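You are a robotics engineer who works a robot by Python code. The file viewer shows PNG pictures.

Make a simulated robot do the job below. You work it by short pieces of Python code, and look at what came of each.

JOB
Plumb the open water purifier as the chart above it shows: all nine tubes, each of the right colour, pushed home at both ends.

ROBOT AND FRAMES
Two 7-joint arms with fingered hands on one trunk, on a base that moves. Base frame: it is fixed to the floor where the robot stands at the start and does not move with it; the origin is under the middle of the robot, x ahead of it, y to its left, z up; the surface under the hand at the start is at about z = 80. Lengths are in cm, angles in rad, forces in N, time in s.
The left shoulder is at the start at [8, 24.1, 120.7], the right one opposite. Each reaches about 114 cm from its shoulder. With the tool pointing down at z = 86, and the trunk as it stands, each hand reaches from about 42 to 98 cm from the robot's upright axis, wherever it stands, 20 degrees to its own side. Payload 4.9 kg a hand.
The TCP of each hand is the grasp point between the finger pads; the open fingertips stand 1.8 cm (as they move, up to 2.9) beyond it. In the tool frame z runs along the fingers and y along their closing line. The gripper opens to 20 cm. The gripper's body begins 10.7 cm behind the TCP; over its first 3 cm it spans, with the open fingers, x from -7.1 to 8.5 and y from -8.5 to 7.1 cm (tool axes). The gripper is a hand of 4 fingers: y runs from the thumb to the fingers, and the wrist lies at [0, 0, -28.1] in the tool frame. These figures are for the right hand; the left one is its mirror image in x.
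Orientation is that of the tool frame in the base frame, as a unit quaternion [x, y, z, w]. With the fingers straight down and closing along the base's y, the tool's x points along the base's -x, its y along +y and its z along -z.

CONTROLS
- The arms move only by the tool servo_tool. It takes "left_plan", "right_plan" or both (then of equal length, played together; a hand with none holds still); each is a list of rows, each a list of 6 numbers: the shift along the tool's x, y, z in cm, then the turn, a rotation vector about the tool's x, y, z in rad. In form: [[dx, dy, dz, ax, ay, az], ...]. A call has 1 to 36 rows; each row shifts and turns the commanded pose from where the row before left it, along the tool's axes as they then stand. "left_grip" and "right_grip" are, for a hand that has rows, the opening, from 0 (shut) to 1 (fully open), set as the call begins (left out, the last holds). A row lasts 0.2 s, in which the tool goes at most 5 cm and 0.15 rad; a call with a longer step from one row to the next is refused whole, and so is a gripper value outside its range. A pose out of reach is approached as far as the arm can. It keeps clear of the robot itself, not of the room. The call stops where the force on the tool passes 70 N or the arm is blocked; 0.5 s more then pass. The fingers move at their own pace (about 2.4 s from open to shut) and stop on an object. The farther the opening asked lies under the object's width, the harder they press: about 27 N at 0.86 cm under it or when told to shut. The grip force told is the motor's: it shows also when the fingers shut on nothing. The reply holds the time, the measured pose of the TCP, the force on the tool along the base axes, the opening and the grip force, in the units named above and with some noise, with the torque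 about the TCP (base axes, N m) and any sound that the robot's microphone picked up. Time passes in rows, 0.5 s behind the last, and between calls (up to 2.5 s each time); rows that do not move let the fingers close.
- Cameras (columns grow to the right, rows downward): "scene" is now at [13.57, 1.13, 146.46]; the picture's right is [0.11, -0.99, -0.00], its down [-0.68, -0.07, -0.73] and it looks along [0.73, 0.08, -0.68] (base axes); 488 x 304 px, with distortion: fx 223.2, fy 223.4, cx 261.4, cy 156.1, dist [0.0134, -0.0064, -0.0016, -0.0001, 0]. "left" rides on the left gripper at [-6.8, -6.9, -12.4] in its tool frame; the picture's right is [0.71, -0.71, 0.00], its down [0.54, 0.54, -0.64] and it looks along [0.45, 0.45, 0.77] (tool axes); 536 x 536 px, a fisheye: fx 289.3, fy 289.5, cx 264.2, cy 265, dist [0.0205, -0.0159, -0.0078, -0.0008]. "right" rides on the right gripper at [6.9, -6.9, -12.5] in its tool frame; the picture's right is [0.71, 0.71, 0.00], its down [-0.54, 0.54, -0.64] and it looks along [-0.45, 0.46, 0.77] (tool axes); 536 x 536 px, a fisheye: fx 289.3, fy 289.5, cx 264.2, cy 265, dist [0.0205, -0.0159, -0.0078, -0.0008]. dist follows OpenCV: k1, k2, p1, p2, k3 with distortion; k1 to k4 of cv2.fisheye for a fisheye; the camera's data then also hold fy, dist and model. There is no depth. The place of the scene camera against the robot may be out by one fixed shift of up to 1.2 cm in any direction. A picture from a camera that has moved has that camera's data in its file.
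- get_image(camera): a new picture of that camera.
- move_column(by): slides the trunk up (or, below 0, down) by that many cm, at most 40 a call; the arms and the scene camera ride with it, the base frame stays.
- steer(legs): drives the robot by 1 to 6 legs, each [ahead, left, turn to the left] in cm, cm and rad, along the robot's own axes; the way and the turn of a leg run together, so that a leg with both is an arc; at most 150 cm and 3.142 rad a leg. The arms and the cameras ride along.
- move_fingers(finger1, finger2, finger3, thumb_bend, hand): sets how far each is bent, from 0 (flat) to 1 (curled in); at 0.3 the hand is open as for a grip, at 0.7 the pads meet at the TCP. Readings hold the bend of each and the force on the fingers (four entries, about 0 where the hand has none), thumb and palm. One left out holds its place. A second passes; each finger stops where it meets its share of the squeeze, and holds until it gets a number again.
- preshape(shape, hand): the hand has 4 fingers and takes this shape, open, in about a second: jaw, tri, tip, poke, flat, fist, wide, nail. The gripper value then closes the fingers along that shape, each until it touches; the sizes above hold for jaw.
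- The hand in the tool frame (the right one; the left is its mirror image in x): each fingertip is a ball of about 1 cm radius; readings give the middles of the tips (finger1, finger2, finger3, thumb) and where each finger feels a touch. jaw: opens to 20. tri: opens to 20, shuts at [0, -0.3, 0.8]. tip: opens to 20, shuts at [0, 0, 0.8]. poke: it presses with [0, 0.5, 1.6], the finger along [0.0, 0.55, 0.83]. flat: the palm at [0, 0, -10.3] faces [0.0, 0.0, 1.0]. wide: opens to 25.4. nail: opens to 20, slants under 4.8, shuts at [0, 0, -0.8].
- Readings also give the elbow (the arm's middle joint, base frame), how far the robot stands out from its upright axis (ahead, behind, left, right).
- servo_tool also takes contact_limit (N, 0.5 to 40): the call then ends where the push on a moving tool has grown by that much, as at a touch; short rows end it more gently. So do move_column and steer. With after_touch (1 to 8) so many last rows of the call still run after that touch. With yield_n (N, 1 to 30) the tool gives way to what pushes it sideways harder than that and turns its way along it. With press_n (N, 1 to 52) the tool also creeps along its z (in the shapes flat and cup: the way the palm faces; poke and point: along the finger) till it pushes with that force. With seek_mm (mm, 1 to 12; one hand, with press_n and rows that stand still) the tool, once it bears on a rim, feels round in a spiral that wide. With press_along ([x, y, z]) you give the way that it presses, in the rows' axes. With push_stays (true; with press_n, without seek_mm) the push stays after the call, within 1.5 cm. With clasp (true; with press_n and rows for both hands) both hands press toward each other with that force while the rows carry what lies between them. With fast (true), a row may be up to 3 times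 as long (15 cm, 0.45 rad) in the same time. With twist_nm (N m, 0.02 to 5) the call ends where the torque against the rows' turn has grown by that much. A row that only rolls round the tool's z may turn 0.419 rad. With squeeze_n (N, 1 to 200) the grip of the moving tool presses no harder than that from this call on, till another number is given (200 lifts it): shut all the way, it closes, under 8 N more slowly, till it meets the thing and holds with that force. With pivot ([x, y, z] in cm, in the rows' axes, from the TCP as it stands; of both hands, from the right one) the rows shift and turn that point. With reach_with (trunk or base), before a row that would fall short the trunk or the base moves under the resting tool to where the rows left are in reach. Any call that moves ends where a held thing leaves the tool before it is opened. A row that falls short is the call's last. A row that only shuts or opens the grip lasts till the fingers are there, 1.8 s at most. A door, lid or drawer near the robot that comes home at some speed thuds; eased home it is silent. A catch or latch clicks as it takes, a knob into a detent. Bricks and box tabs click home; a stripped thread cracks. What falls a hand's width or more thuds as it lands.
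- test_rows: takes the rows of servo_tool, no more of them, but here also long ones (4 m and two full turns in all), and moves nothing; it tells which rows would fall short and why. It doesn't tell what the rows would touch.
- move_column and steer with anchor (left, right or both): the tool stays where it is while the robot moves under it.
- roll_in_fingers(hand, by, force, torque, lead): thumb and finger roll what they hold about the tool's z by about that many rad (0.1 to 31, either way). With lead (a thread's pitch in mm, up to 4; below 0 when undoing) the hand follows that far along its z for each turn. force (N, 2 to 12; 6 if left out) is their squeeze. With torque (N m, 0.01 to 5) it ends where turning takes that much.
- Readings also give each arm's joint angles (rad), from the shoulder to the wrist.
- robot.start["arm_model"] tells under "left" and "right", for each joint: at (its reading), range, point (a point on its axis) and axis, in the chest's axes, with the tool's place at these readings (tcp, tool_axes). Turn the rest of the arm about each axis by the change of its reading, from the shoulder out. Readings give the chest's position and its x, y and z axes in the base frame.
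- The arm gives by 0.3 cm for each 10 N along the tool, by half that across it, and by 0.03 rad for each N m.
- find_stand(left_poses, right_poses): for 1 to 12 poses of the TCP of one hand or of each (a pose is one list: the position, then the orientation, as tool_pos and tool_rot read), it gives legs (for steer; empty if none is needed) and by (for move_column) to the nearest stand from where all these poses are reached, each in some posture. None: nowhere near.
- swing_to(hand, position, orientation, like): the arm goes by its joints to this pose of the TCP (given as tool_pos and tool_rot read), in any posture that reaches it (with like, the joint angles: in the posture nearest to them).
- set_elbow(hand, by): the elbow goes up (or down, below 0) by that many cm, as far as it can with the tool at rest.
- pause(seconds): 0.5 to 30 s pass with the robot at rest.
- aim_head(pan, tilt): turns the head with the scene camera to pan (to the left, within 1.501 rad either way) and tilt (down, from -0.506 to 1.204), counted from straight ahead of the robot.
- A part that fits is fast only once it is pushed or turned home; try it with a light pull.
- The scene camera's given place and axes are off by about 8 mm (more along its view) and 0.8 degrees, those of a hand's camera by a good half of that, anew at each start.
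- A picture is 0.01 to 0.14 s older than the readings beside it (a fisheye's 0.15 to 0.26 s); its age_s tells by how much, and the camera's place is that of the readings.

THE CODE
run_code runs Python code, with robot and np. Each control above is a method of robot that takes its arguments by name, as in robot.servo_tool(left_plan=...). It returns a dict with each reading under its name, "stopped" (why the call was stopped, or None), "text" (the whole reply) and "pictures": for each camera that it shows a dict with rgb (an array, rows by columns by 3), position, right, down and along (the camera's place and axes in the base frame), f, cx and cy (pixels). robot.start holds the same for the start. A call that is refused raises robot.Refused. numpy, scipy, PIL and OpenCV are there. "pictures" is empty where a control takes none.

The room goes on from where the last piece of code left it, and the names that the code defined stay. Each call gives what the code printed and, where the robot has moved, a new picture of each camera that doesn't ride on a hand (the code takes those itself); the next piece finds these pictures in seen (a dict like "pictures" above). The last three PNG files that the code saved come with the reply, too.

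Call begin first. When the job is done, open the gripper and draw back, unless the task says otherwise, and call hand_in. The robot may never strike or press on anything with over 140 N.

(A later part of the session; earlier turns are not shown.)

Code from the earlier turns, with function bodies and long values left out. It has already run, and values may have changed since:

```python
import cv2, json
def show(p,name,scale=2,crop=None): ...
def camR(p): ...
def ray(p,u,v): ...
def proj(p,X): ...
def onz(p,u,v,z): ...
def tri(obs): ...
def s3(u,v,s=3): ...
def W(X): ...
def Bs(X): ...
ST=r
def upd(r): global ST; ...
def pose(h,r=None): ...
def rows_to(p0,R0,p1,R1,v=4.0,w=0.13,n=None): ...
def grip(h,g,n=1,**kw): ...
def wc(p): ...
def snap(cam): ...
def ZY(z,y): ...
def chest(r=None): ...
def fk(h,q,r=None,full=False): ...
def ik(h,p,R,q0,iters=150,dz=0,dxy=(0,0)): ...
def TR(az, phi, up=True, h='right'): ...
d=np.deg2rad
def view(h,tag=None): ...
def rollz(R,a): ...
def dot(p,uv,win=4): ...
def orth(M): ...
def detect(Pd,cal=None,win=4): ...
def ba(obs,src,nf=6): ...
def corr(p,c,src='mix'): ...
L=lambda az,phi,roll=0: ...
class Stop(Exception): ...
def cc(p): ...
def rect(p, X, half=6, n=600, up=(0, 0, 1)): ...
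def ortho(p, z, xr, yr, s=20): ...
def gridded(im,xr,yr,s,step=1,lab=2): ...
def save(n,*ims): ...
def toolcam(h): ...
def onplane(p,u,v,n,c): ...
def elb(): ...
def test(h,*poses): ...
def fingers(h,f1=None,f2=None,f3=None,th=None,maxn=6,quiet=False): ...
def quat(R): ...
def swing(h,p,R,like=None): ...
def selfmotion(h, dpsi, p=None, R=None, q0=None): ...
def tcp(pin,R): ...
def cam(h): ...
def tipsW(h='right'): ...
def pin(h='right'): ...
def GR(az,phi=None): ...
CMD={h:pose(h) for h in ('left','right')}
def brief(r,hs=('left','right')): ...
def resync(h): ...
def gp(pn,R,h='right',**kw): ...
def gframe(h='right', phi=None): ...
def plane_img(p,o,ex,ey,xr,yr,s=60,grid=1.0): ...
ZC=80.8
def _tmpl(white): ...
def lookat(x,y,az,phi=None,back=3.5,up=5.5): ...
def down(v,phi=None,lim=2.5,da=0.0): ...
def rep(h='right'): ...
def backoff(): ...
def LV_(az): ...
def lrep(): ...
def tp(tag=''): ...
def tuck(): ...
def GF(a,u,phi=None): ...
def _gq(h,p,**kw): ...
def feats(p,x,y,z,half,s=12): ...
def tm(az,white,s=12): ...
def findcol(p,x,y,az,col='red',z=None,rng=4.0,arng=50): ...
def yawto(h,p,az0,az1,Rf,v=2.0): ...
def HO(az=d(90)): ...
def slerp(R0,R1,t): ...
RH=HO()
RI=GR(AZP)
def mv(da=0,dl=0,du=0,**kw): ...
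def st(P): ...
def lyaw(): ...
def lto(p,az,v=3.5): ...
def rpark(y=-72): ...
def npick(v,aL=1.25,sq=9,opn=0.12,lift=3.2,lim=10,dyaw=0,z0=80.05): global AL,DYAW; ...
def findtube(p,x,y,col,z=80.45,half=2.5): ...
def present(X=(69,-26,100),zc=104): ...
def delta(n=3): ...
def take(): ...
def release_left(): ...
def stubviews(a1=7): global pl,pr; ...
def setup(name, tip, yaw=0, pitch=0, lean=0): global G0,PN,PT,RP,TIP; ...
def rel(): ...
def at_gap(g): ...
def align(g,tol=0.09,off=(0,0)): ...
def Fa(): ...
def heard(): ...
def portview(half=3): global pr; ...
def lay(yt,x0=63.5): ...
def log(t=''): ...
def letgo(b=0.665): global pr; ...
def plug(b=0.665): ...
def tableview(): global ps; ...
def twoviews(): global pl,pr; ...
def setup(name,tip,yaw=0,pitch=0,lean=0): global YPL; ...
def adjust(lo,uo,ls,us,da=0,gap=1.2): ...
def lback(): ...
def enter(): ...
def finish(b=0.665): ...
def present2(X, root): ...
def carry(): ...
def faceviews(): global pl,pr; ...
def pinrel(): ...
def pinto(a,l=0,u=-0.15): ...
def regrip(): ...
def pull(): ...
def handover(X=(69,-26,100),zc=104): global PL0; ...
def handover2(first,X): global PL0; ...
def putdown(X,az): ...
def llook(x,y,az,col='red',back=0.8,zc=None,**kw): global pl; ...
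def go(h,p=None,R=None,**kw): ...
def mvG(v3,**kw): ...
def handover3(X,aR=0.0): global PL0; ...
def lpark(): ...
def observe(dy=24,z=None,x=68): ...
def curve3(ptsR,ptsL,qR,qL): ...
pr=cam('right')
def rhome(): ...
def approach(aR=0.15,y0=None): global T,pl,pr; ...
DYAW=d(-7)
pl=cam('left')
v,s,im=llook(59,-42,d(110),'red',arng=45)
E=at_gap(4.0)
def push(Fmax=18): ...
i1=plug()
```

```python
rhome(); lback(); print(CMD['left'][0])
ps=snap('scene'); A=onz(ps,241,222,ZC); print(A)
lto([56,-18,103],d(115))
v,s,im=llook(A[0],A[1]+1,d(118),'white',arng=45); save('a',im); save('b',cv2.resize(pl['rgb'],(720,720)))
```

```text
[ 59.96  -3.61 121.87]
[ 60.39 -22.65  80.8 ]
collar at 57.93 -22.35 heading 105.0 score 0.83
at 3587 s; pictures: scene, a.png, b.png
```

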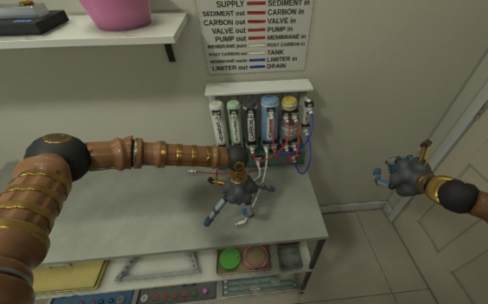

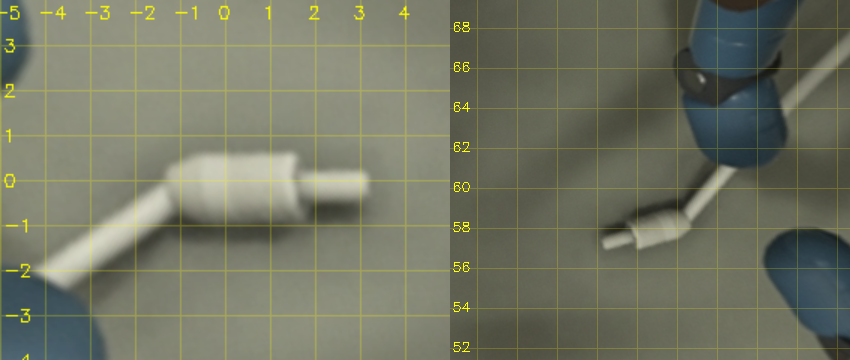

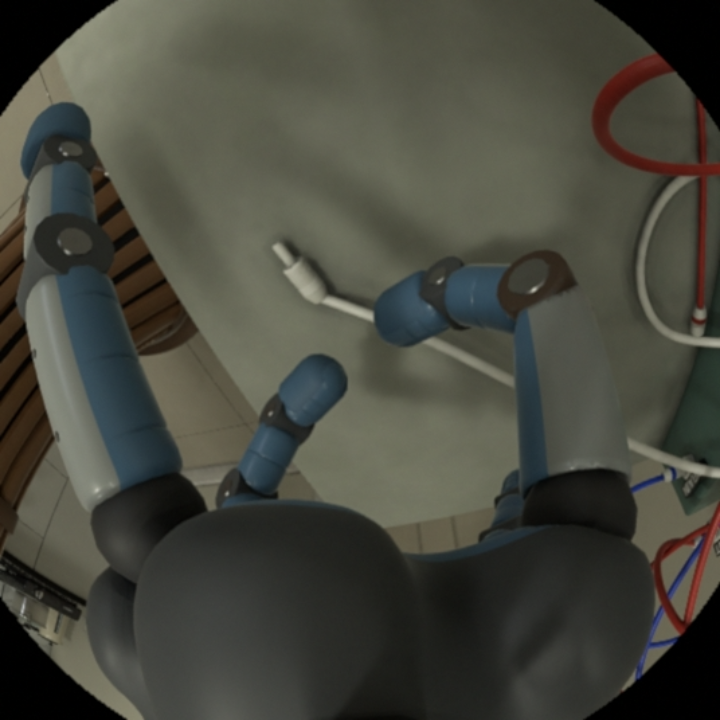

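```python
a=np.array([np.cos(v[2]),np.sin(v[2])]); v[:2]+=-0.12*a-0.12*np.array([-a[1],a[0]])
npick(v,aL=1.25)
go('left',[61,-21,89],v=1.2,quiet=True,contact_limit=5)
handover3((65,-20,99)); save('a',cv2.resize(pr['rgb'],(720,720)),cv2.resize(pl['rgb'],(720,720)))
```

```text
L tcp [ 58.04 -21.27  80.16] tips [ 0.03  2.04 -0.87] [ 0.01 -2.04 -0.78] w 2.4 touch [[0.01, 2.05, 0.05]] ff [0.0, 0.5, 0.0, 0.1] F [-0.6  -0.54  1.  ]
 L tcp [ 58.04 -21.28  80.2 ] tips [ 0.05  1.45 -0.89] [-0.07 -1.42 -0.94] w 1.14 touch [[-13.79, 0.03, 0.27], [-0.02, 0.7, -0.79], [13.68, 0.02, 0.2], [-0.08, -0.76, -0.61]] ff [1.6, 6.2, 1.5, 0.1] F [-0.22  0.28  2.9 ]
 L tcp [ 57.72 -21.23  83.2 ] tips [ 0.05  1.45 -0.89] [-0.07 -1.42 -0.94] w 1.11 touch [[0.03, 0.75, -0.82], [0.02, -0.75, -0.7]] ff [0.0, 6.3, 0.0, 0.0] F [-0.98 -0.1  -0.1 ]
 AL 1.13
 L tcp [ 65.17 -20.02  99.02] tips [ 0.05  1.45 -0.89] [-0.07 -1.42 -0.94] w 1.11 touch [[0.03, 0.75, -0.85], [-0.07, -0.77, -0.7]] ff [0.0, 6.3, 0.0, 0.0] F [-0.51 -0.25 -0.6 ]
 delta(a,u) [-0.06 -0.4 ] sep 2.70 pin-left [-0.12 -1.26  0.73] [4.9, 0.0, 4.9]
 delta(a,u) [0.16 0.23] sep 2.84 pin-left [ 0.2  -1.17  0.77] [5.2, 0.1, 5.1]
 delta(a,u) [ 0.15 -0.08] sep 2.93 pin-left [ 0.12 -1.25  0.68] [5.2, 0.0, 5.4]
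 delta [ 0.11 -0.29] sep 2.88 [9.3, 0.0, 9.4]
at 3670 s; pictures: scene, b.png, a.png
```

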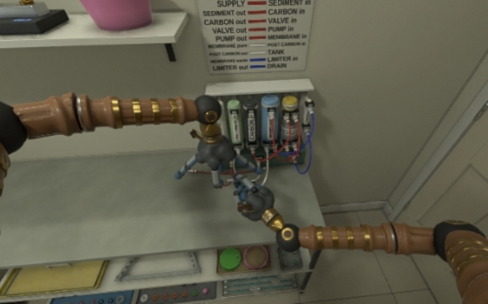

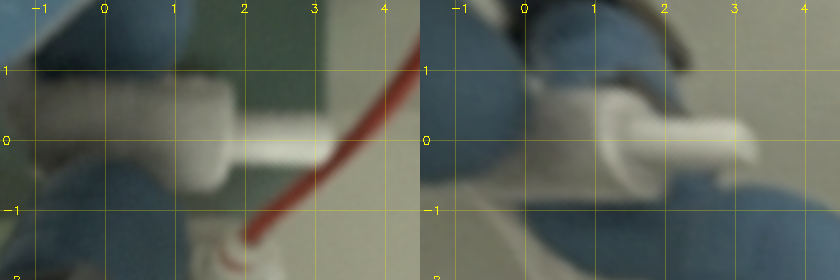

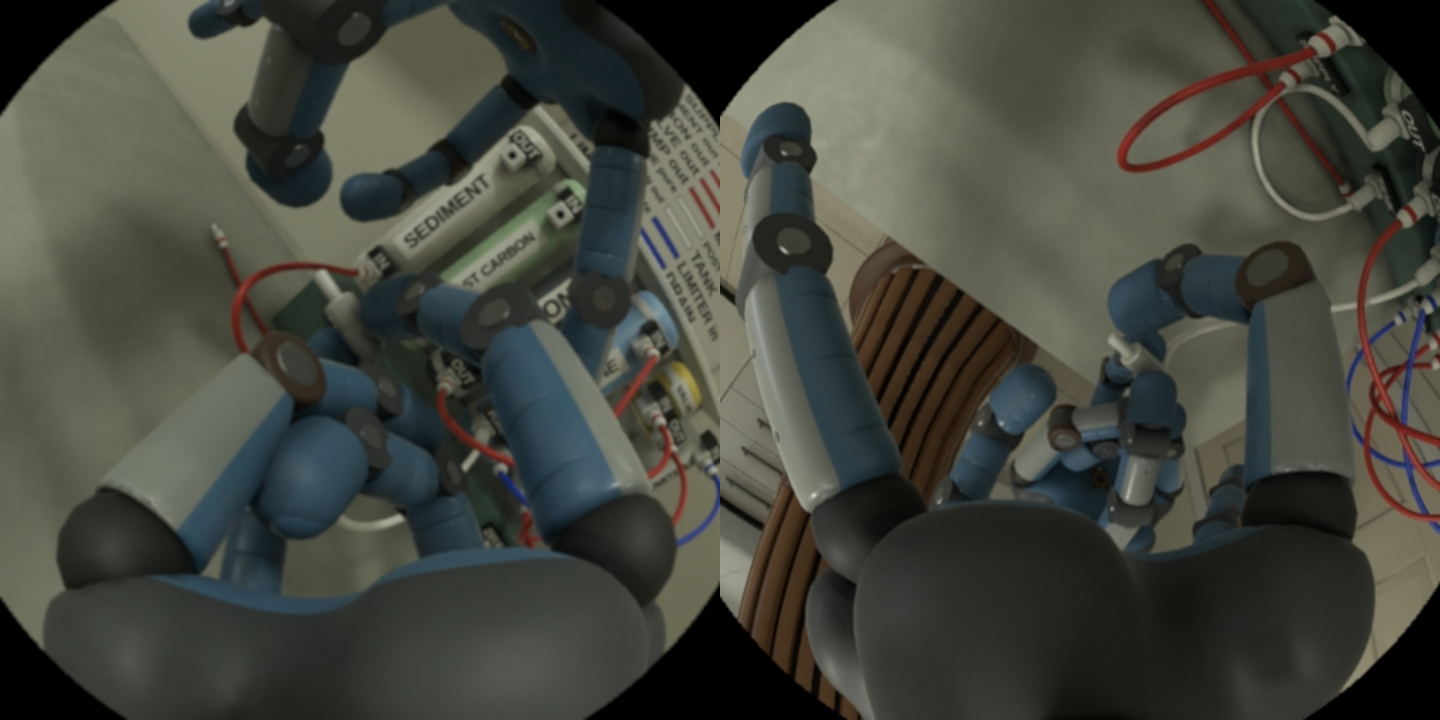

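```python
lpark(); setup('POSTi',[3.27,0.02,-0.06],yaw=-2.4,pitch=-1,lean=0)
E=at_gap(4.0); print(E)
gp([68,-23,105],slerp(CMD['right'][1],RP,0.55),v=1.0,w=0.1,contact_limit=6); gp([75,-22.5,111],RP,v=1.0,w=0.1,contact_limit=6); gp(E,RP,v=1.0,contact_limit=6); gp(at_gap(1.2),RP,v=0.8,quiet=True,contact_limit=6); align(1.2); log('carried')
observe(dy=27,x=69,z=117)
save('a',twoviews()); save('b',cv2.resize(pl['rgb'],(720,720)),cv2.resize(pr['rgb'],(720,720))); print(delta(2)); elb()
```

```text
[ 80.28 -21.6  112.57]
R pin=[ 67.87 -22.94 105.04] z=[ 0.9   0.09 -0.42] F=[ 0.16 -0.16  0.5 ] ff=[9.3, 0.0, 9.2, 0.0] el=[ 35. -66. 108.]  
R pin=[ 75.09 -22.73 111.01] z=[ 0.57  0.03 -0.82] F=[0.32 0.63 0.3 ] ff=[9.2, 0.1, 9.2, 0.0] el=[ 42. -54. 112.]  
R pin=[ 80.32 -21.66 112.68] z=[ 0.58  0.03 -0.82] F=[-0.89  0.19 -0.8 ] ff=[9.2, 0.0, 9.2, 0.0] el=[ 44. -53. 115.]  
  carried rel [ 1.14 -0.01  0.  ] F 0.8 ff [9.3, 9.2] tip [1.27, 0.02, 0.59] 
rel [1.16 0.01 0.  ] camL [-12.09  43.63   5.75] camR [-4.8  -6.96 14.93]
(array([ 0.01, -0.15]), np.float64(2.6799999999999997))
elbows [ 24.55  38.09 127.48] [ 45.29 -52.28 115.84] q [1.22, 1.318, -1.419, 1.616, 2.164, -1.246, -2.702] [0.155, 0.984, -0.888, 1.621, 0.375, -1.754, -2.354]
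at 3704 s; pictures: scene, a.png, b.png
```

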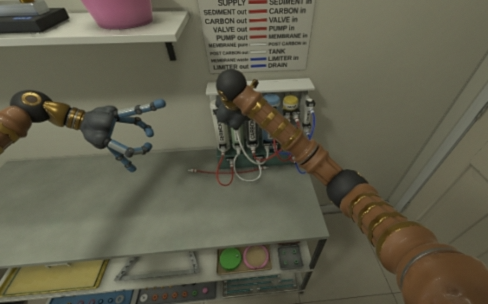

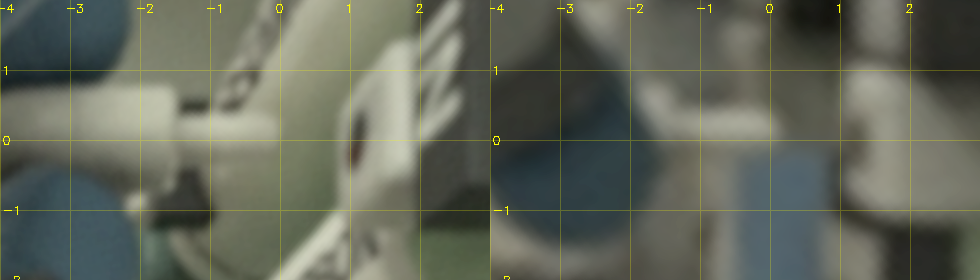

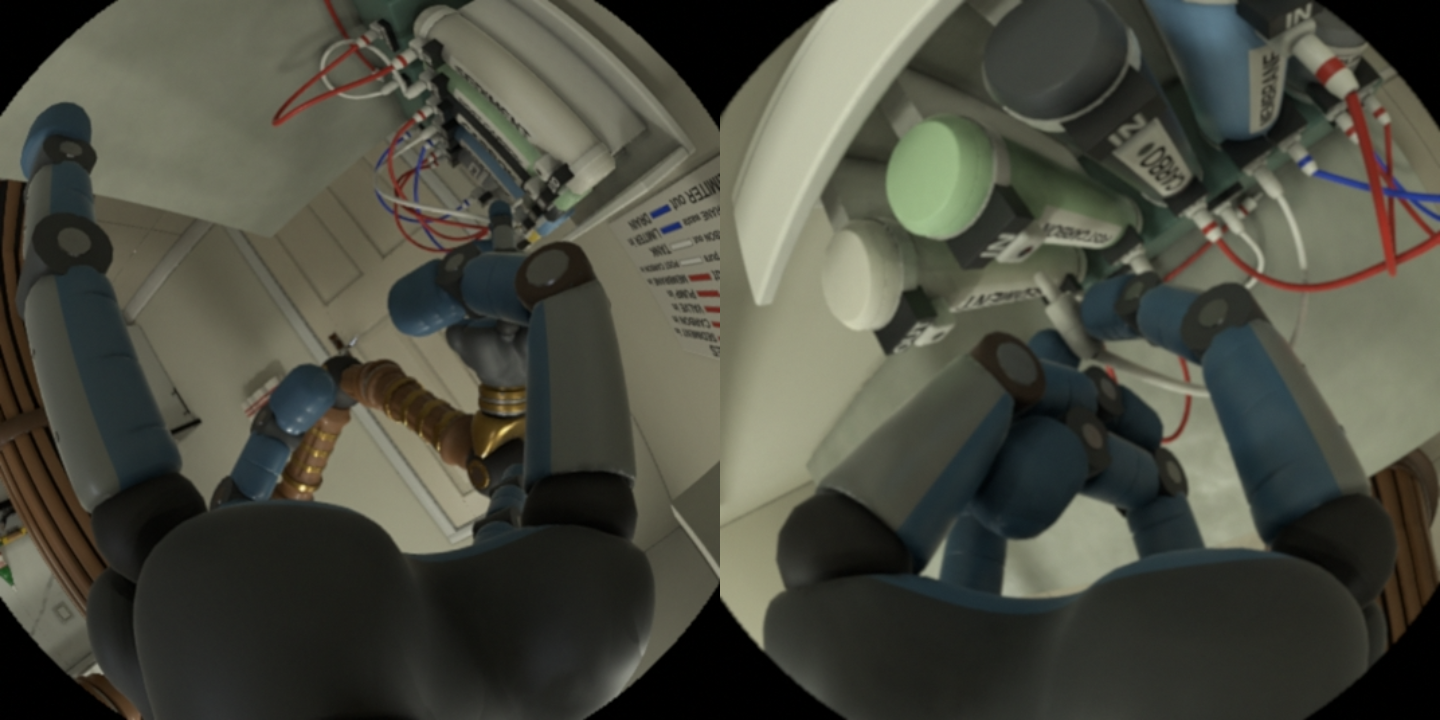

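```python
adjust(0.05,0.16,-1,-2)
i1=plug(); save('a',i1); save('b',cv2.resize(pr['rgb'],(720,720)))
```

```text
tip [ 3.27 -0.    0.1 ] yaw,pitch [-2.3 -3.2  0. ]
  touch rel [-0.52  0.03  0.11] F 0.3 ff [9.8, 9.7] tip [1.27, 0.02, 0.59] 
  push rel [-2.04 -0.1  -0.31] F 10.4 ff [12.0, 10.6] tip [1.35, 0.52, 0.69] ['heard: snap']
  pull rel [-1.38  0.06 -0.03] F -4.4 ff [7.2, 9.1] tip [1.26, -0.28, 0.64]
at 3734 s; pictures: scene, a.png, b.png
```

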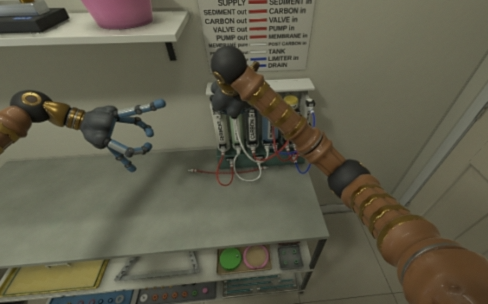

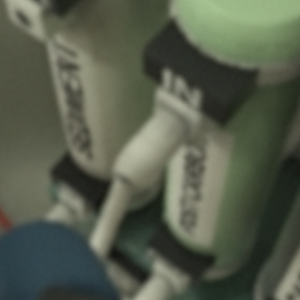

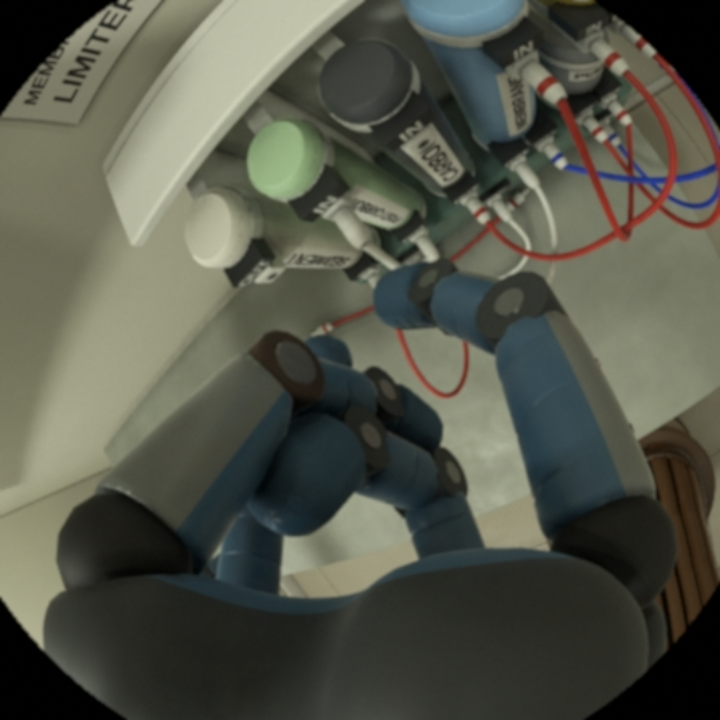

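```python
rhome(); lback(); print(CMD['left'][0])
lto([68,12,104],d(75))
pl=cam('left')
xr=(70,108); yr=(-20,22)
save('a',gridded(ortho(pl,80.1,xr,yr,18),xr,yr,18,step=2,lab=2),cv2.resize(pl['rgb'],(684,684)))
test('left',([88.7,2.7,95],LV_(d(70))),([88.7,2.7,80],LV_(d(70))))
print(ST['text'][-900:])
```

```text
[ 58.99  11.52 121.92]
left hand would fall short: row 4, 5, 6 (row 4: joint 7 at its end (1 is at the shoulder); short by 5.3 cm and 0.035 rad; the last pose is in reach with the trunk moved by -5.0 cm; with reach_with the robot looks for a place from which the rows are in reach)
left fingertips at the last pose, as now bent (base frame): [[83.7, 45.0, 81.4], [80.2, 30.5, 80.9], [82.7, 16.0, 81.2], [86.2, 30.3, 80.9]]
42.85, 140.31]
right_tool_pos: [84.27, -52.55, 104.4]
right_tool_rot: [0.829, -0.273, 0.383, -0.303]
right_wrist_force: [-0.3, 0.1, 0.3]
right_mean force: [-0.17, 0.09, -0.08]
right_moment: [0.03, 0.02, -0.04]
right_grip_width: 4.27
right_finger_force: 0.1
right_shape: fingers
right_bend: [0.63, 1.0, 0.63, 0.94]
right_finger forces: [0.0, 0.0, 0.0, 0.0, 0.1, 0.0]
right_fingertips: [[2.73, 0.04, 0.77], [-0.05, -2.43, -7.97], [-2.7, -0.02, 0.77], [-0.01, 2.81, -3.31]]
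right_joint angles: [1.7, 1.529, -2.026, 2.199, 0.199, -0.527, -2.433]
right_elbow: [34.14, -88.15, 133.89]
trunk travel left (down, up): [-39.6, 44.4]
robot x, y, heading: [6.19, -24.82, 0.327]
stands out: [81.3, 30.0, 67.9, 76.9]
chest position: [6.78, -24.91, 137.74]
chest axes: [[0.9469, 0.3215, -0.0035], [-0.3215, 0.9469, 0.0006], [0.0035, 0.0006, 1.0]]
head pan, tilt: [-0.098, 0.752]
stops so far: 2, the hardest at 72 N
at 3783 s; pictures: scene, a.png
```

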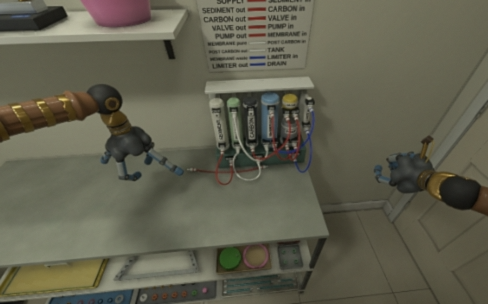

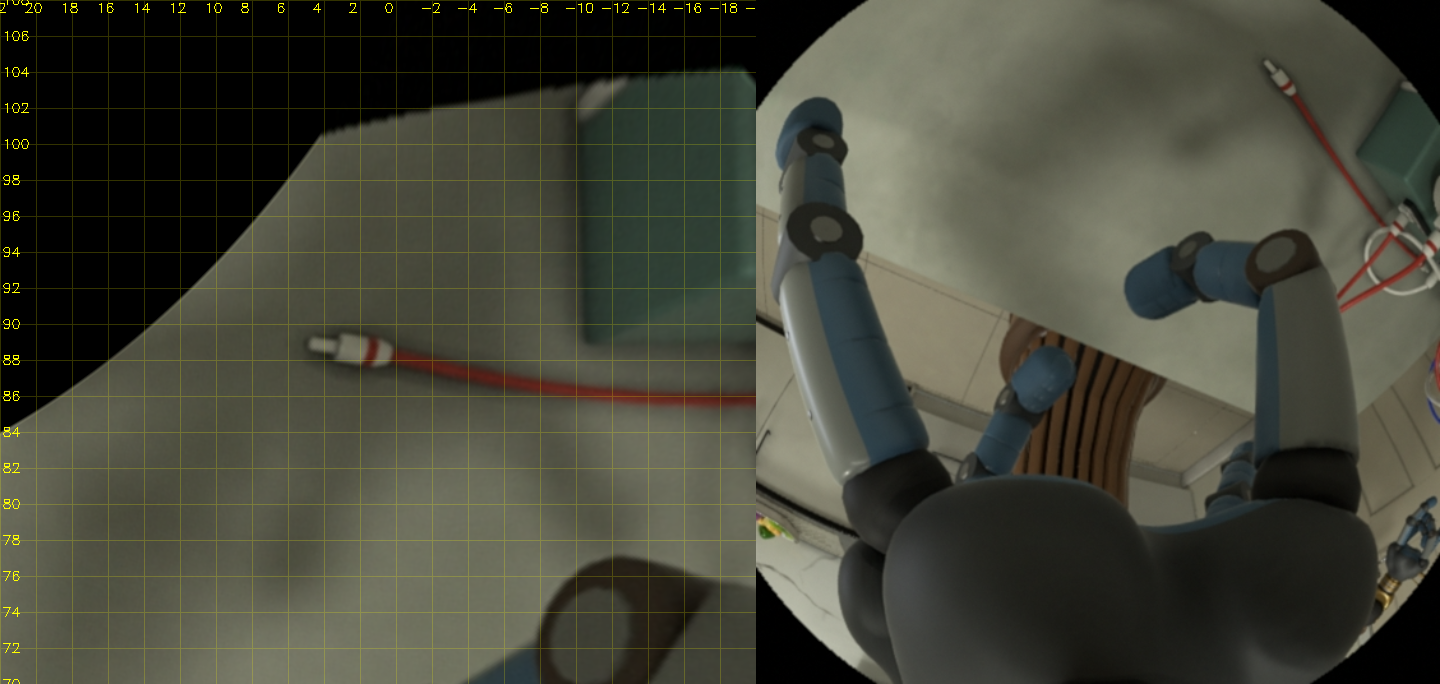

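```python
go('left',[70,14,112],quiet=True)
r=upd(robot.move_column(by=-10)); print(r['stopped'],r['chest position']); resync('left'); resync('right'); elb()
for az in (72,77,83):
    print(az); test('left',([86,10,92],LV_(d(az))),([88.5,2.7,84],LV_(d(az))),([88.5,2.7,80],LV_(d(az))))
```

```text
None [6.72, -24.86, 127.71]
elbows [ 33.15  33.75 134.7 ] [  4.58 -94.48 124.13] q [0.997, 1.737, -1.684, 1.616, 1.728, -1.445, -2.808] [1.7, 1.531, -2.028, 2.199, 0.195, -0.525, -2.429]
72
left hand would fall short: row 3, 4, 5, 6 (row 3: joint 7 at its end (1 is at the shoulder); short by 5.2 cm and 0.017 rad; another posture of the arm reaches the last pose; with reach_with the robot looks for a place from which the rows are in reach)
left fingertips at the last pose, as now bent (base frame): [[83.2, 45.0, 81.3], [80.2, 30.4, 80.8], [83.3, 16.0, 81.1], [86.2, 30.4, 80.8]]
77
left hand would fall short: row 3, 4, 5, 6 (row 3: joint 7 at its end (1 is at the shoulder); short by 1.5 cm and 0.0 rad; another posture of the arm reaches the last pose; with reach_with the robot looks for a place from which the rows are in reach)
left fingertips at the last pose, as now bent (base frame): [[81.9, 44.9, 81.3], [80.2, 30.1, 80.8], [84.5, 16.0, 81.1], [86.2, 30.6, 80.8]]
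83
every row is in reach
left fingertips at the last pose, as now bent (base frame): [[80.4, 44.7, 81.3], [80.3, 29.8, 80.8], [86.0, 16.3, 81.1], [86.2, 31.0, 80.8]]
at 3788 s; pictures: scene
```

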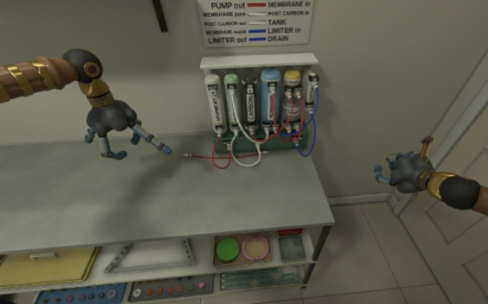

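```python
lto([72,14,100],d(252)); go('left',[87,8,98],quiet=True,v=2,contact_limit=5); go('left',[88,7,88],quiet=True,v=1.2,contact_limit=4,left_grip=0.125)
pl=cam('left'); v,s,im=findcol(pl,88.3,1.4,d(83),'red',arng=20,rng=2)
save('a',cv2.resize(im,(900,720)),cv2.resize(pl['rgb'],(720,720))); elb()
```

```text
collar at 88.31 1.65 heading 82.0 score 0.91
elbows [ 47.98  14.57 126.2 ] [  4.43 -94.48 124.17] q [0.443, 1.593, -1.977, 0.782, 1.878, -1.302, -0.028] [1.7, 1.552, -2.016, 2.211, 0.211, -0.529, -2.424]
at 3807 s; pictures: scene, a.png
```

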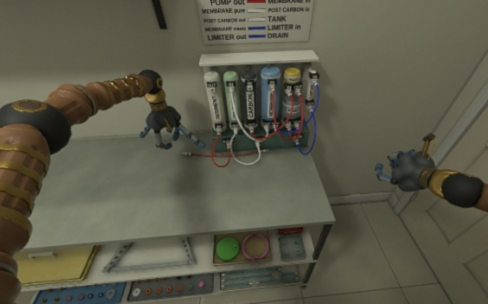

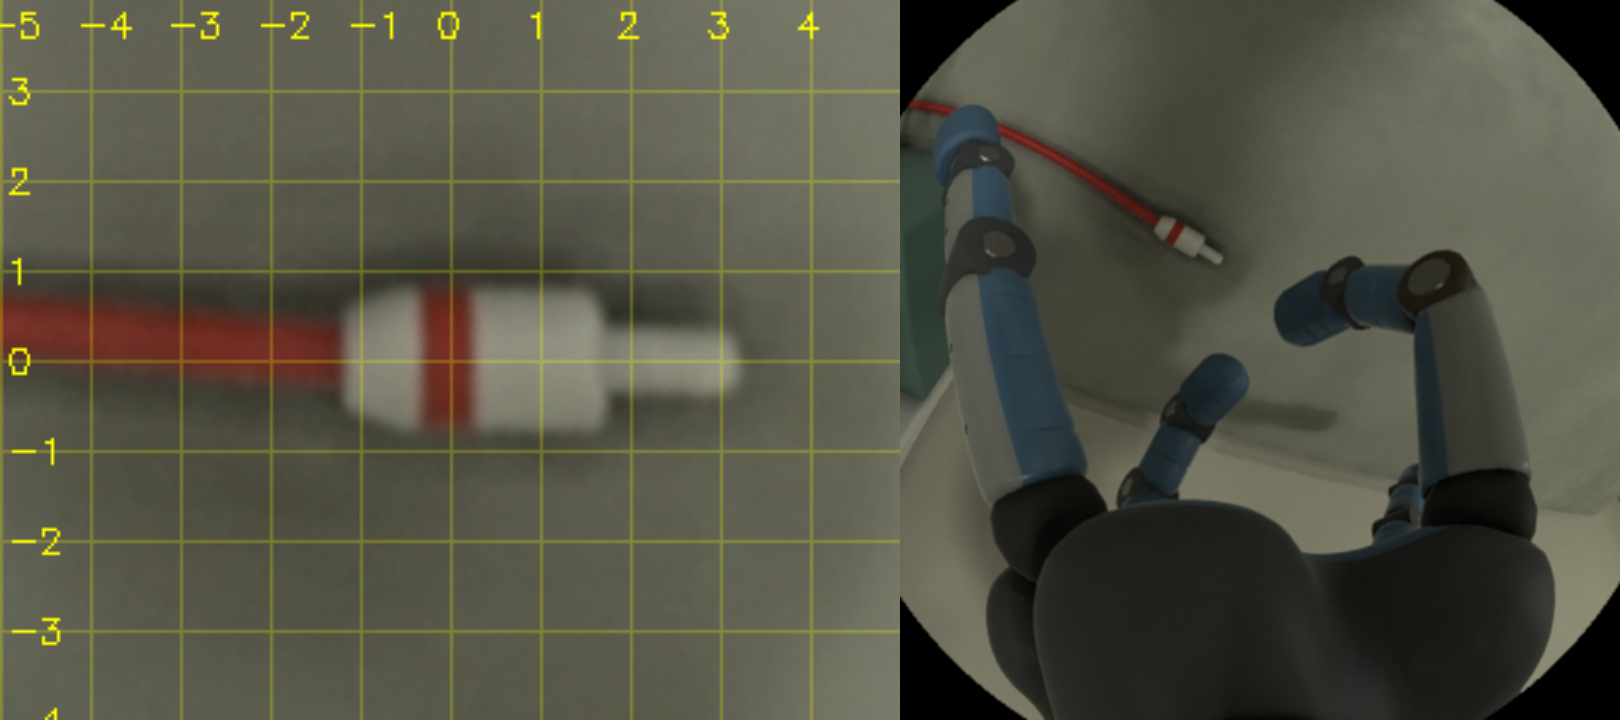

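```python
go('left',[88.4,5,84],quiet=True,v=1.0,contact_limit=4)
npick(v,aL=1.0,dyaw=d(252)-v[2],lift=2.0)
go('left',[86,15,82.5],LV_(d(265)),v=1.0,contact_limit=4); go('left',[82.5,29,82.5],LV_(d(280)),v=1.0,contact_limit=4); lrep()
pl=cam('left'); save('a',cv2.resize(pl['rgb'],(720,720))); save('b',cv2.resize(snap('scene')['rgb'][90:240,100:340],None,fx=3,fy=3,interpolation=cv2.INTER_CUBIC))
```

```text
L tcp [88.47  2.64 80.1 ] tips [-0.04  2.19 -0.85] [-0.05 -2.05 -0.8 ] w 2.46 touch [[0.03, 2.24, 0.06], [-0.05, -2.05, 0.1]] ff [0.0, 1.4, 0.1, 0.0] F [ 0.63 -0.32  2.7 ]
 L tcp [88.54  2.64 80.26] tips [ 0.02  1.38 -0.95] [-0.02 -1.39 -0.9 ] w 1.18 touch [[-13.73, -0.01, 0.23], [-0.19, 0.71, -0.75], [13.83, -0.01, 0.19], [0.08, -0.71, -0.79]] ff [2.4, 5.7, 2.9, 0.1] F [0.57 0.13 4.8 ]
 L tcp [88.37  2.64 82.07] tips [ 0.02  1.38 -0.95] [-0.02 -1.39 -0.9 ] w 1.15 touch [[-0.01, 0.7, -0.77], [0.0, -0.69, -0.75]] ff [0.1, 6.3, 0.0, 0.0] F [-0.41  0.03  0.9 ]
 AL 1.02
L pin=[85.72 15.18 81.85] z=[-0.  0. -1.] F=[0.28 0.85 0.5 ] ff=[0.0, 6.3, 0.0, 0.0] el=[ 46.  19. 123.]  
L pin=[82.53 29.1  81.37] z=[ 0.  0. -1.] F=[-0.38 -0.51 -0.1 ] ff=[0.0, 6.6, 0.0, 0.0] el=[ 43.  24. 122.]  
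 L tcp [82.53 29.1  82.17] tips [ 0.    1.36 -0.84] [-0.02 -1.39 -0.9 ] w 1.03 touch [[0.02, 0.67, -0.66], [0.12, -0.66, -0.67]] ff [0.0, 6.6, 0.0, 0.0] F [-0.38 -0.51 -0.1 ]
at 3833 s; pictures: scene, a.png, b.png
```

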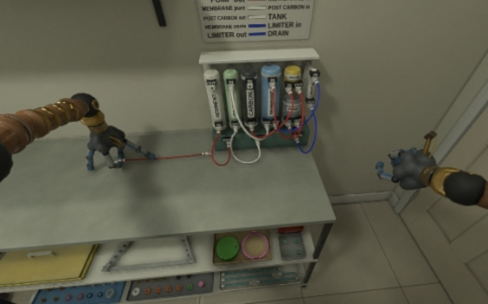

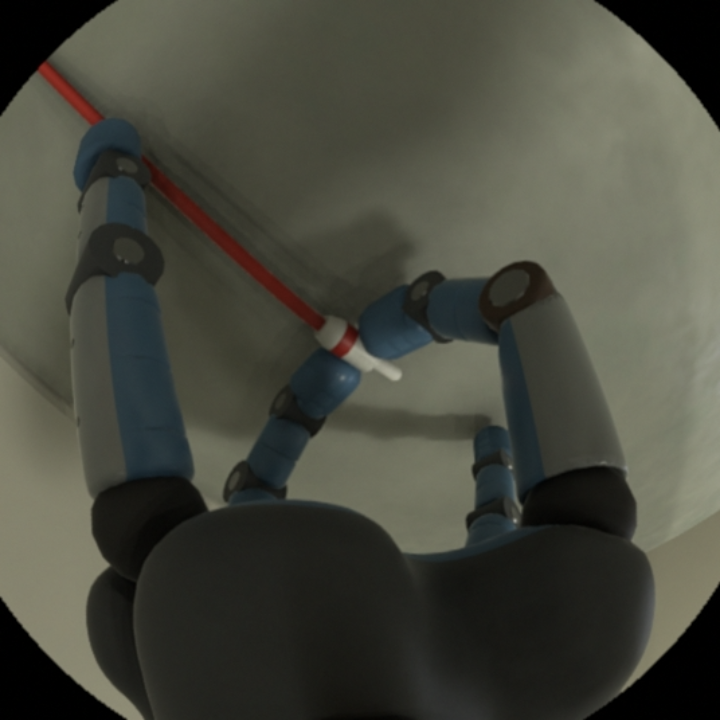

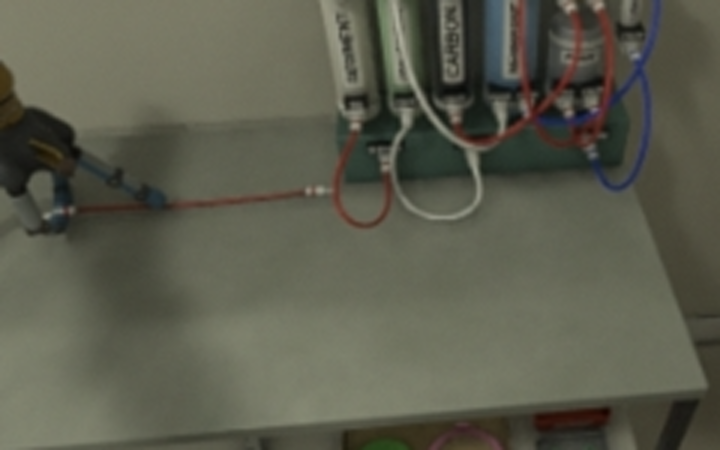

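```python
go('left',[72,38,82.5],LV_(d(295)),v=1.2,contact_limit=4,quiet=True); go('left',[63,38,82.5],LV_(d(300)),v=1.2,contact_limit=4,quiet=True)
_gq('left',[63,38,80.6],v=0.4,contact_limit=4); grip('left',0.14,2); go('left',[63,38,96],quiet=True,v=2)
r=upd(robot.move_column(by=10)); print(r['stopped'],r['chest position']); resync('left'); resync('right')
v,s,im=llook(63.5,37,d(125),'red',arng=45); save('a',im); elb()
```

```text
None [6.83, -24.71, 136.01]
collar at 63.20 37.03 heading 124.0 score 0.78
elbows [ 25.24  38.41 131.55] [  4.44 -94.29 134.23] q [1.201, 1.454, -1.946, 1.346, 1.538, -1.175, -2.363] [1.698, 1.525, -2.03, 2.194, 0.192, -0.525, -2.431]
at 3871 s; pictures: scene, a.png
```

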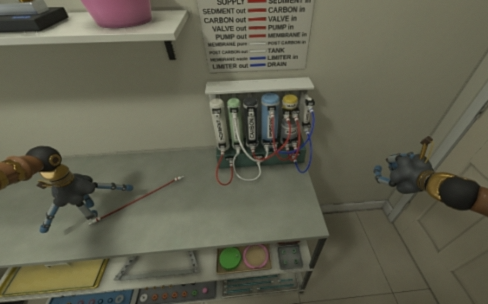

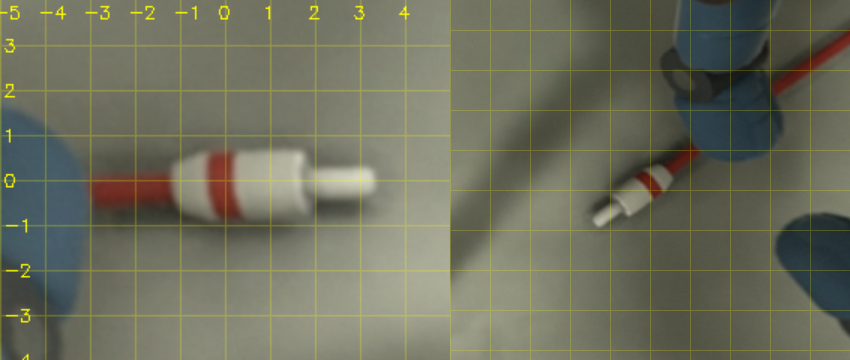

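```python
npick(v,aL=1.25,dyaw=d(-6))
go('left',[62,36,95],v=2,quiet=True); lto([62,28,110],d(100),v=2); lto([63,18,117],d(90)+DYAW,v=2); upd(robot.pause(seconds=1))
go('left',[64,-10,117],v=2,quiet=True); upd(robot.pause(seconds=1.5)); go('left',[64,-9,111],v=1,quiet=True); go('left',[64.5,-5,104],v=1,quiet=True)
handover3((65,-3,98)); save('a',tableview())
```

```text
L tcp [62.45 37.96 79.98] tips [ 0.    2.13 -0.94] [-0.06 -2.15 -0.87] w 2.49 touch [[-0.02, 2.05, 0.05], [-0.03, -2.12, 0.09]] ff [0.0, 2.6, 0.0, 0.1] F [-0.38  0.44  4.4 ]
 L tcp [62.49 37.95 79.93] tips [ 0.01  1.34 -0.83] [-0.03 -1.53 -0.97] w 1.3 touch [[-13.96, -0.01, 0.05], [-0.11, 0.71, -0.81], [13.89, -0.04, -0.02], [0.11, -0.7, -0.93]] ff [2.1, 5.4, 2.0, 0.0] F [-0.41 -0.92  3.7 ]
 L tcp [62.31 38.18 83.13] tips [ 0.01  1.34 -0.83] [-0.05 -1.46 -0.87] w 1.21 touch [[-0.07, 0.69, -0.84], [0.07, -0.69, -0.75]] ff [0.0, 6.5, 0.0, 0.0] F [ 0.19  0.89 -0.4 ]
 AL 1.16
 L tcp [64.91 -2.96 97.85] tips [-0.05  1.4  -0.97] [ 0.09 -1.44 -0.85] w 1.01 touch [[-0.12, 0.65, -0.63], [-0.02, -0.58, -0.73]] ff [0.0, 6.5, 0.1, 0.0] F [-0.1   0.35  0.  ]
 delta(a,u) [-0.13 -0.03] sep 2.74 pin-left [-0.21 -1.1   0.43] [4.2, 0.1, 5.3]
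 delta [ 0.01 -0.26] sep 2.75 [8.9, 0.1, 8.8]
at 3982 s; pictures: scene, b.png, a.png
```

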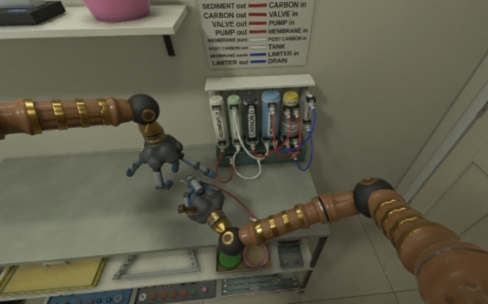

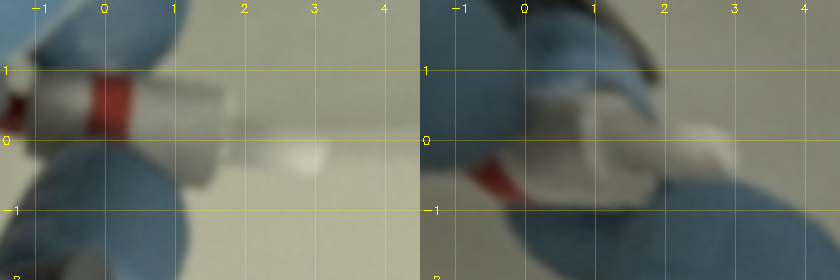

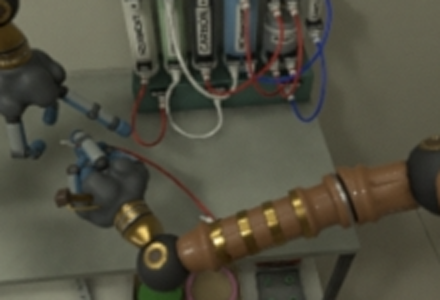

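```python
p=CMD['left'][0]; go('left',p+[-1,5,8],v=3,quiet=True); go('left',[62,45,110],quiet=True)
setup('SEDo',[3.15,-0.09,-0.2],yaw=-7,pitch=-5,lean=0)
gp([65,-8,110],slerp(RH,RI,0.5),v=1.6,w=0.1,quiet=True); gp([67,-4,120],RI,v=1.6,w=0.1,quiet=True); gp([70,15,119],RI,v=1.6,quiet=True); upd(robot.pause(seconds=2))
for q in ([70,15,112.5],[69.5,9,111],[68,-2,106],[66,-10,99],[65,-14,92]): gp(q,RI,v=1.0,quiet=True,contact_limit=6)
print(delta(2)); pl=cam('left'); pr=cam('right')
xr=(48,82); yr=(-10,32)
save('a',gridded(ortho(pl,ZC,xr,yr,18),xr,yr,18,step=2,lab=2),cv2.resize(pr['rgb'],(612,612)))
```

```text
Traceback (most recent call last):
  File "code190", line 2, in <module>
    p=CMD['left'][0]; go('left',p+[-1,5,8],v=3,quiet=True); go('left',[62,45,110],quiet=True)
                                                            ~~^^^^^^^^^^^^^^^^^^^^^^^^^^^^^^^
  File "code108", line 6, in go
    return _go3(h,p,R,**kw)
  File "code52", line 7, in go
    if 'every row is in reach' not in t: raise Stop('test: '+t.split('\n')[0])
                                         ^^^^^^^^^^^^^^^^^^^^^^^^^^^^^^^^^^^^^
Stop: test: left hand would fall short: row 8, 9, 10 (row 8: joint 7 at its end (1 is at the shoulder); short by 2.3 cm and 0.0 rad; another posture of the arm reaches the last pose; with reach_with the robot looks for a place from which the rows are in reach)
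at 3987 s; pictures: scene
```

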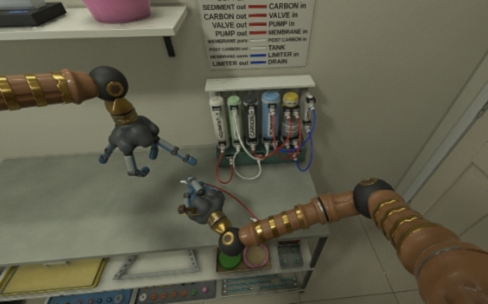

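```python
go('left',[62,20,110],quiet=True); lto([62,45,110],d(135))
setup('SEDo',[3.15,-0.09,-0.2],yaw=-7,pitch=-5,lean=0)
gp([65,-8,110],slerp(RH,RI,0.5),v=1.6,w=0.1,quiet=True); gp([67,-4,120],RI,v=1.6,w=0.1,quiet=True); gp([70,15,119],RI,v=1.6,quiet=True); upd(robot.pause(seconds=2))
for q in ([70,15,112.5],[69.5,9,111],[68,-2,106],[66,-10,99],[65,-14,92]): gp(q,RI,v=1.0,quiet=True,contact_limit=6)
print(delta(2)); pl=cam('left'); pr=cam('right')
xr=(48,82); yr=(-10,32)
save('a',gridded(ortho(pl,ZC,xr,yr,18),xr,yr,18,step=2,lab=2),cv2.resize(pr['rgb'],(612,612)))
```

```text
(array([-0.05, -0.29]), np.float64(2.75))
at 4050 s; pictures: scene, a.png
```

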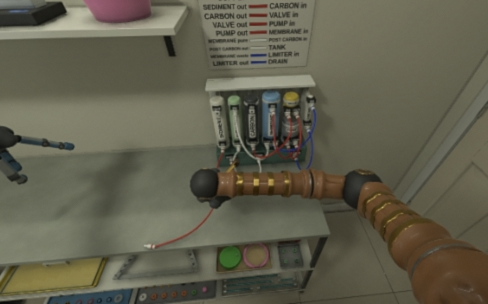

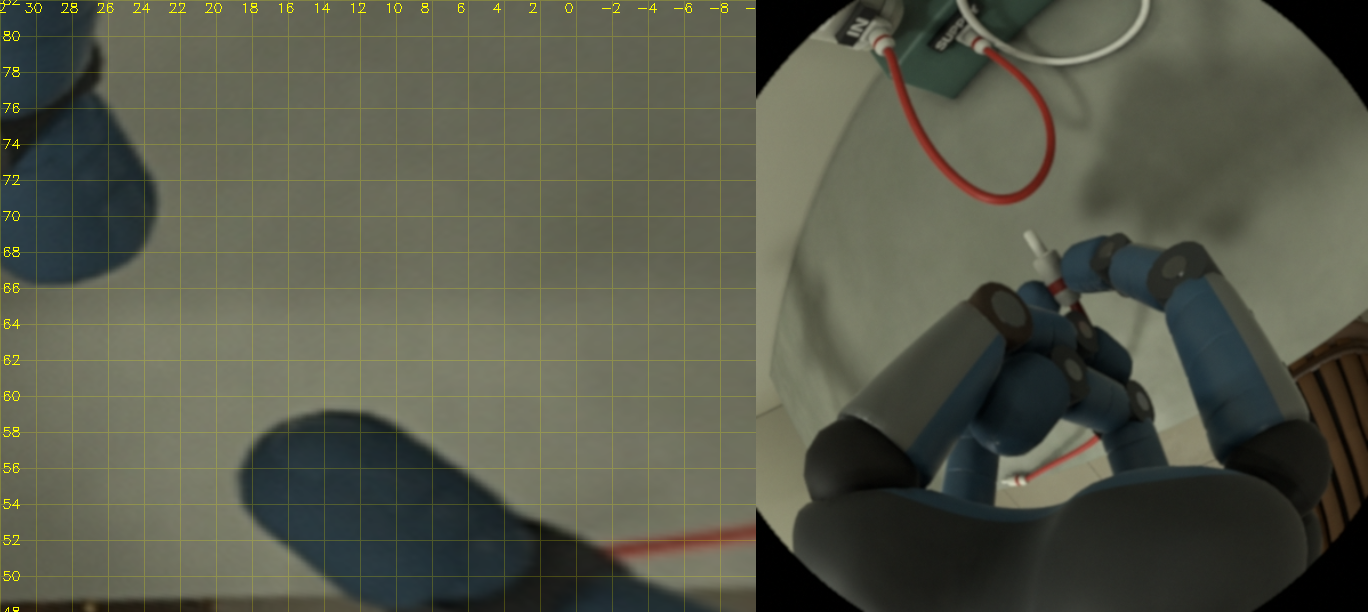

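```python
gp([68,-8,103],RI,v=1.2,quiet=True,contact_limit=5); gp([72,2,115],RI,v=1.2,quiet=True,contact_limit=5)
for P_,az in (([75,16,119],10),([76,20,119],20),([76,20,112.5],20),([79,0,92],-15),([79,0,92],-25)):
    print(P_,az); test('right',(tcp(P_,GR(d(az))),GR(d(az))))
```

```text
[75, 16, 119] 10
every row is in reach
right fingertips at the last pose, as now bent (base frame): [[66.4, 37.6, 119.2], [63.3, 37.3, 127.4], [65.1, 40.1, 119.0], [61.9, 36.5, 120.9]]
[76, 20, 119] 20
every row is in reach
right fingertips at the last pose, as now bent (base frame): [[66.2, 41.8, 119.2], [63.3, 41.0, 127.3], [64.6, 44.1, 119.1], [62.0, 40.0, 120.9]]
[76, 20, 112.5] 20
every row is in reach
right fingertips at the last pose, as now bent (base frame): [[66.3, 41.9, 112.7], [63.3, 41.0, 120.9], [64.6, 44.1, 112.5], [62.0, 40.0, 114.4]]
[79, 0, 92] -15
every row is in reach
right fingertips at the last pose, as now bent (base frame): [[74.8, 23.7, 92.2], [71.9, 24.7, 100.4], [74.7, 26.5, 92.0], [70.2, 24.6, 93.9]]
[79, 0, 92] -25
every row is in reach
right fingertips at the last pose, as now bent (base frame): [[74.6, 23.8, 92.2], [71.9, 25.3, 100.4], [75.0, 26.5, 92.0], [70.2, 25.4, 93.9]]
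at 4064 s; pictures: scene
```

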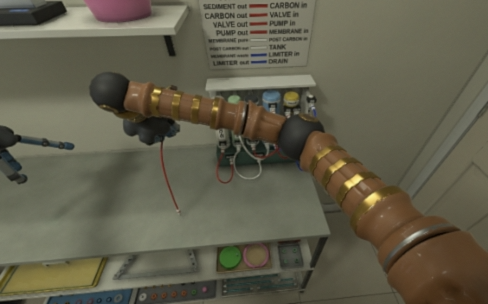

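```python
gp([76,19,118],GR(d(12)),v=1.2,quiet=True,contact_limit=6); upd(robot.pause(seconds=2))
for q,az in (([76,19,112.5],12),([76.5,13,111],5),([77.5,5,105],-8),([78.5,0.5,98],-18),([79,-0.5,92],-25)): gp(q,GR(d(az)),v=1.0,quiet=True,contact_limit=6)
print(delta(2)); ps=snap('scene'); save('a',cv2.resize(ps['rgb'][120:270,60:300],None,fx=4,fy=4,interpolation=cv2.INTER_CUBIC)); elb()
```

```text
(array([-0.06, -0.22]), np.float64(2.66))
elbows [ 20.75  40.   145.15] [ 43.89 -30.39 121.49] q [1.312, 1.789, -1.827, 1.365, 1.84, -1.367, -2.372] [-0.375, 1.203, -1.321, 0.803, 0.536, -1.506, -1.499]
at 4094 s; pictures: scene, a.png
```

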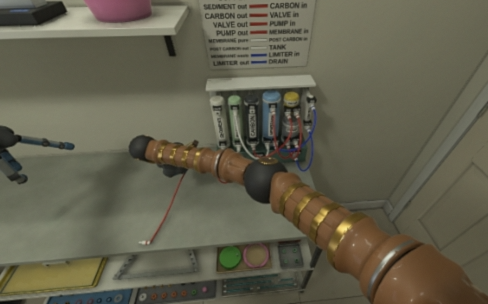

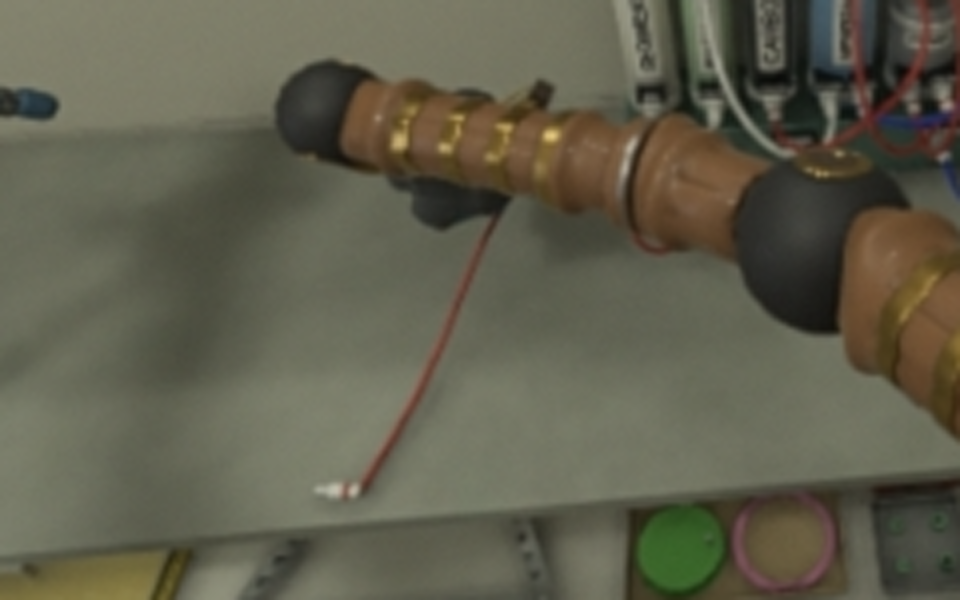

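```python
A=onz(ps,60+345/4,120+490/4,ZC); print(A)
lto([55,36,98],d(100)); lto([53.5,20,91],d(92),v=2)
go('left',[53,16,87],LV_(d(90)),quiet=True,left_grip=0.125,v=1.0,contact_limit=5); pl=cam('left')
v,s,im=findcol(pl,A[0]-1,A[1],d(88),'red',arng=35,rng=4)
save('a',cv2.resize(im,(900,720)),cv2.resize(pl['rgb'],(720,720))); elb()
```

```text
[54.48 13.36 80.8 ]
collar at 51.04 13.50 heading 83.0 score 0.55
elbows [ 24.    39.56 134.01] [ 43.86 -29.94 122.01] q [1.234, 1.553, -2.066, 1.991, 1.332, -1.124, -2.332] [-0.375, 1.21, -1.344, 0.798, 0.557, -1.499, -1.492]
at 4112 s; pictures: scene, a.png
```

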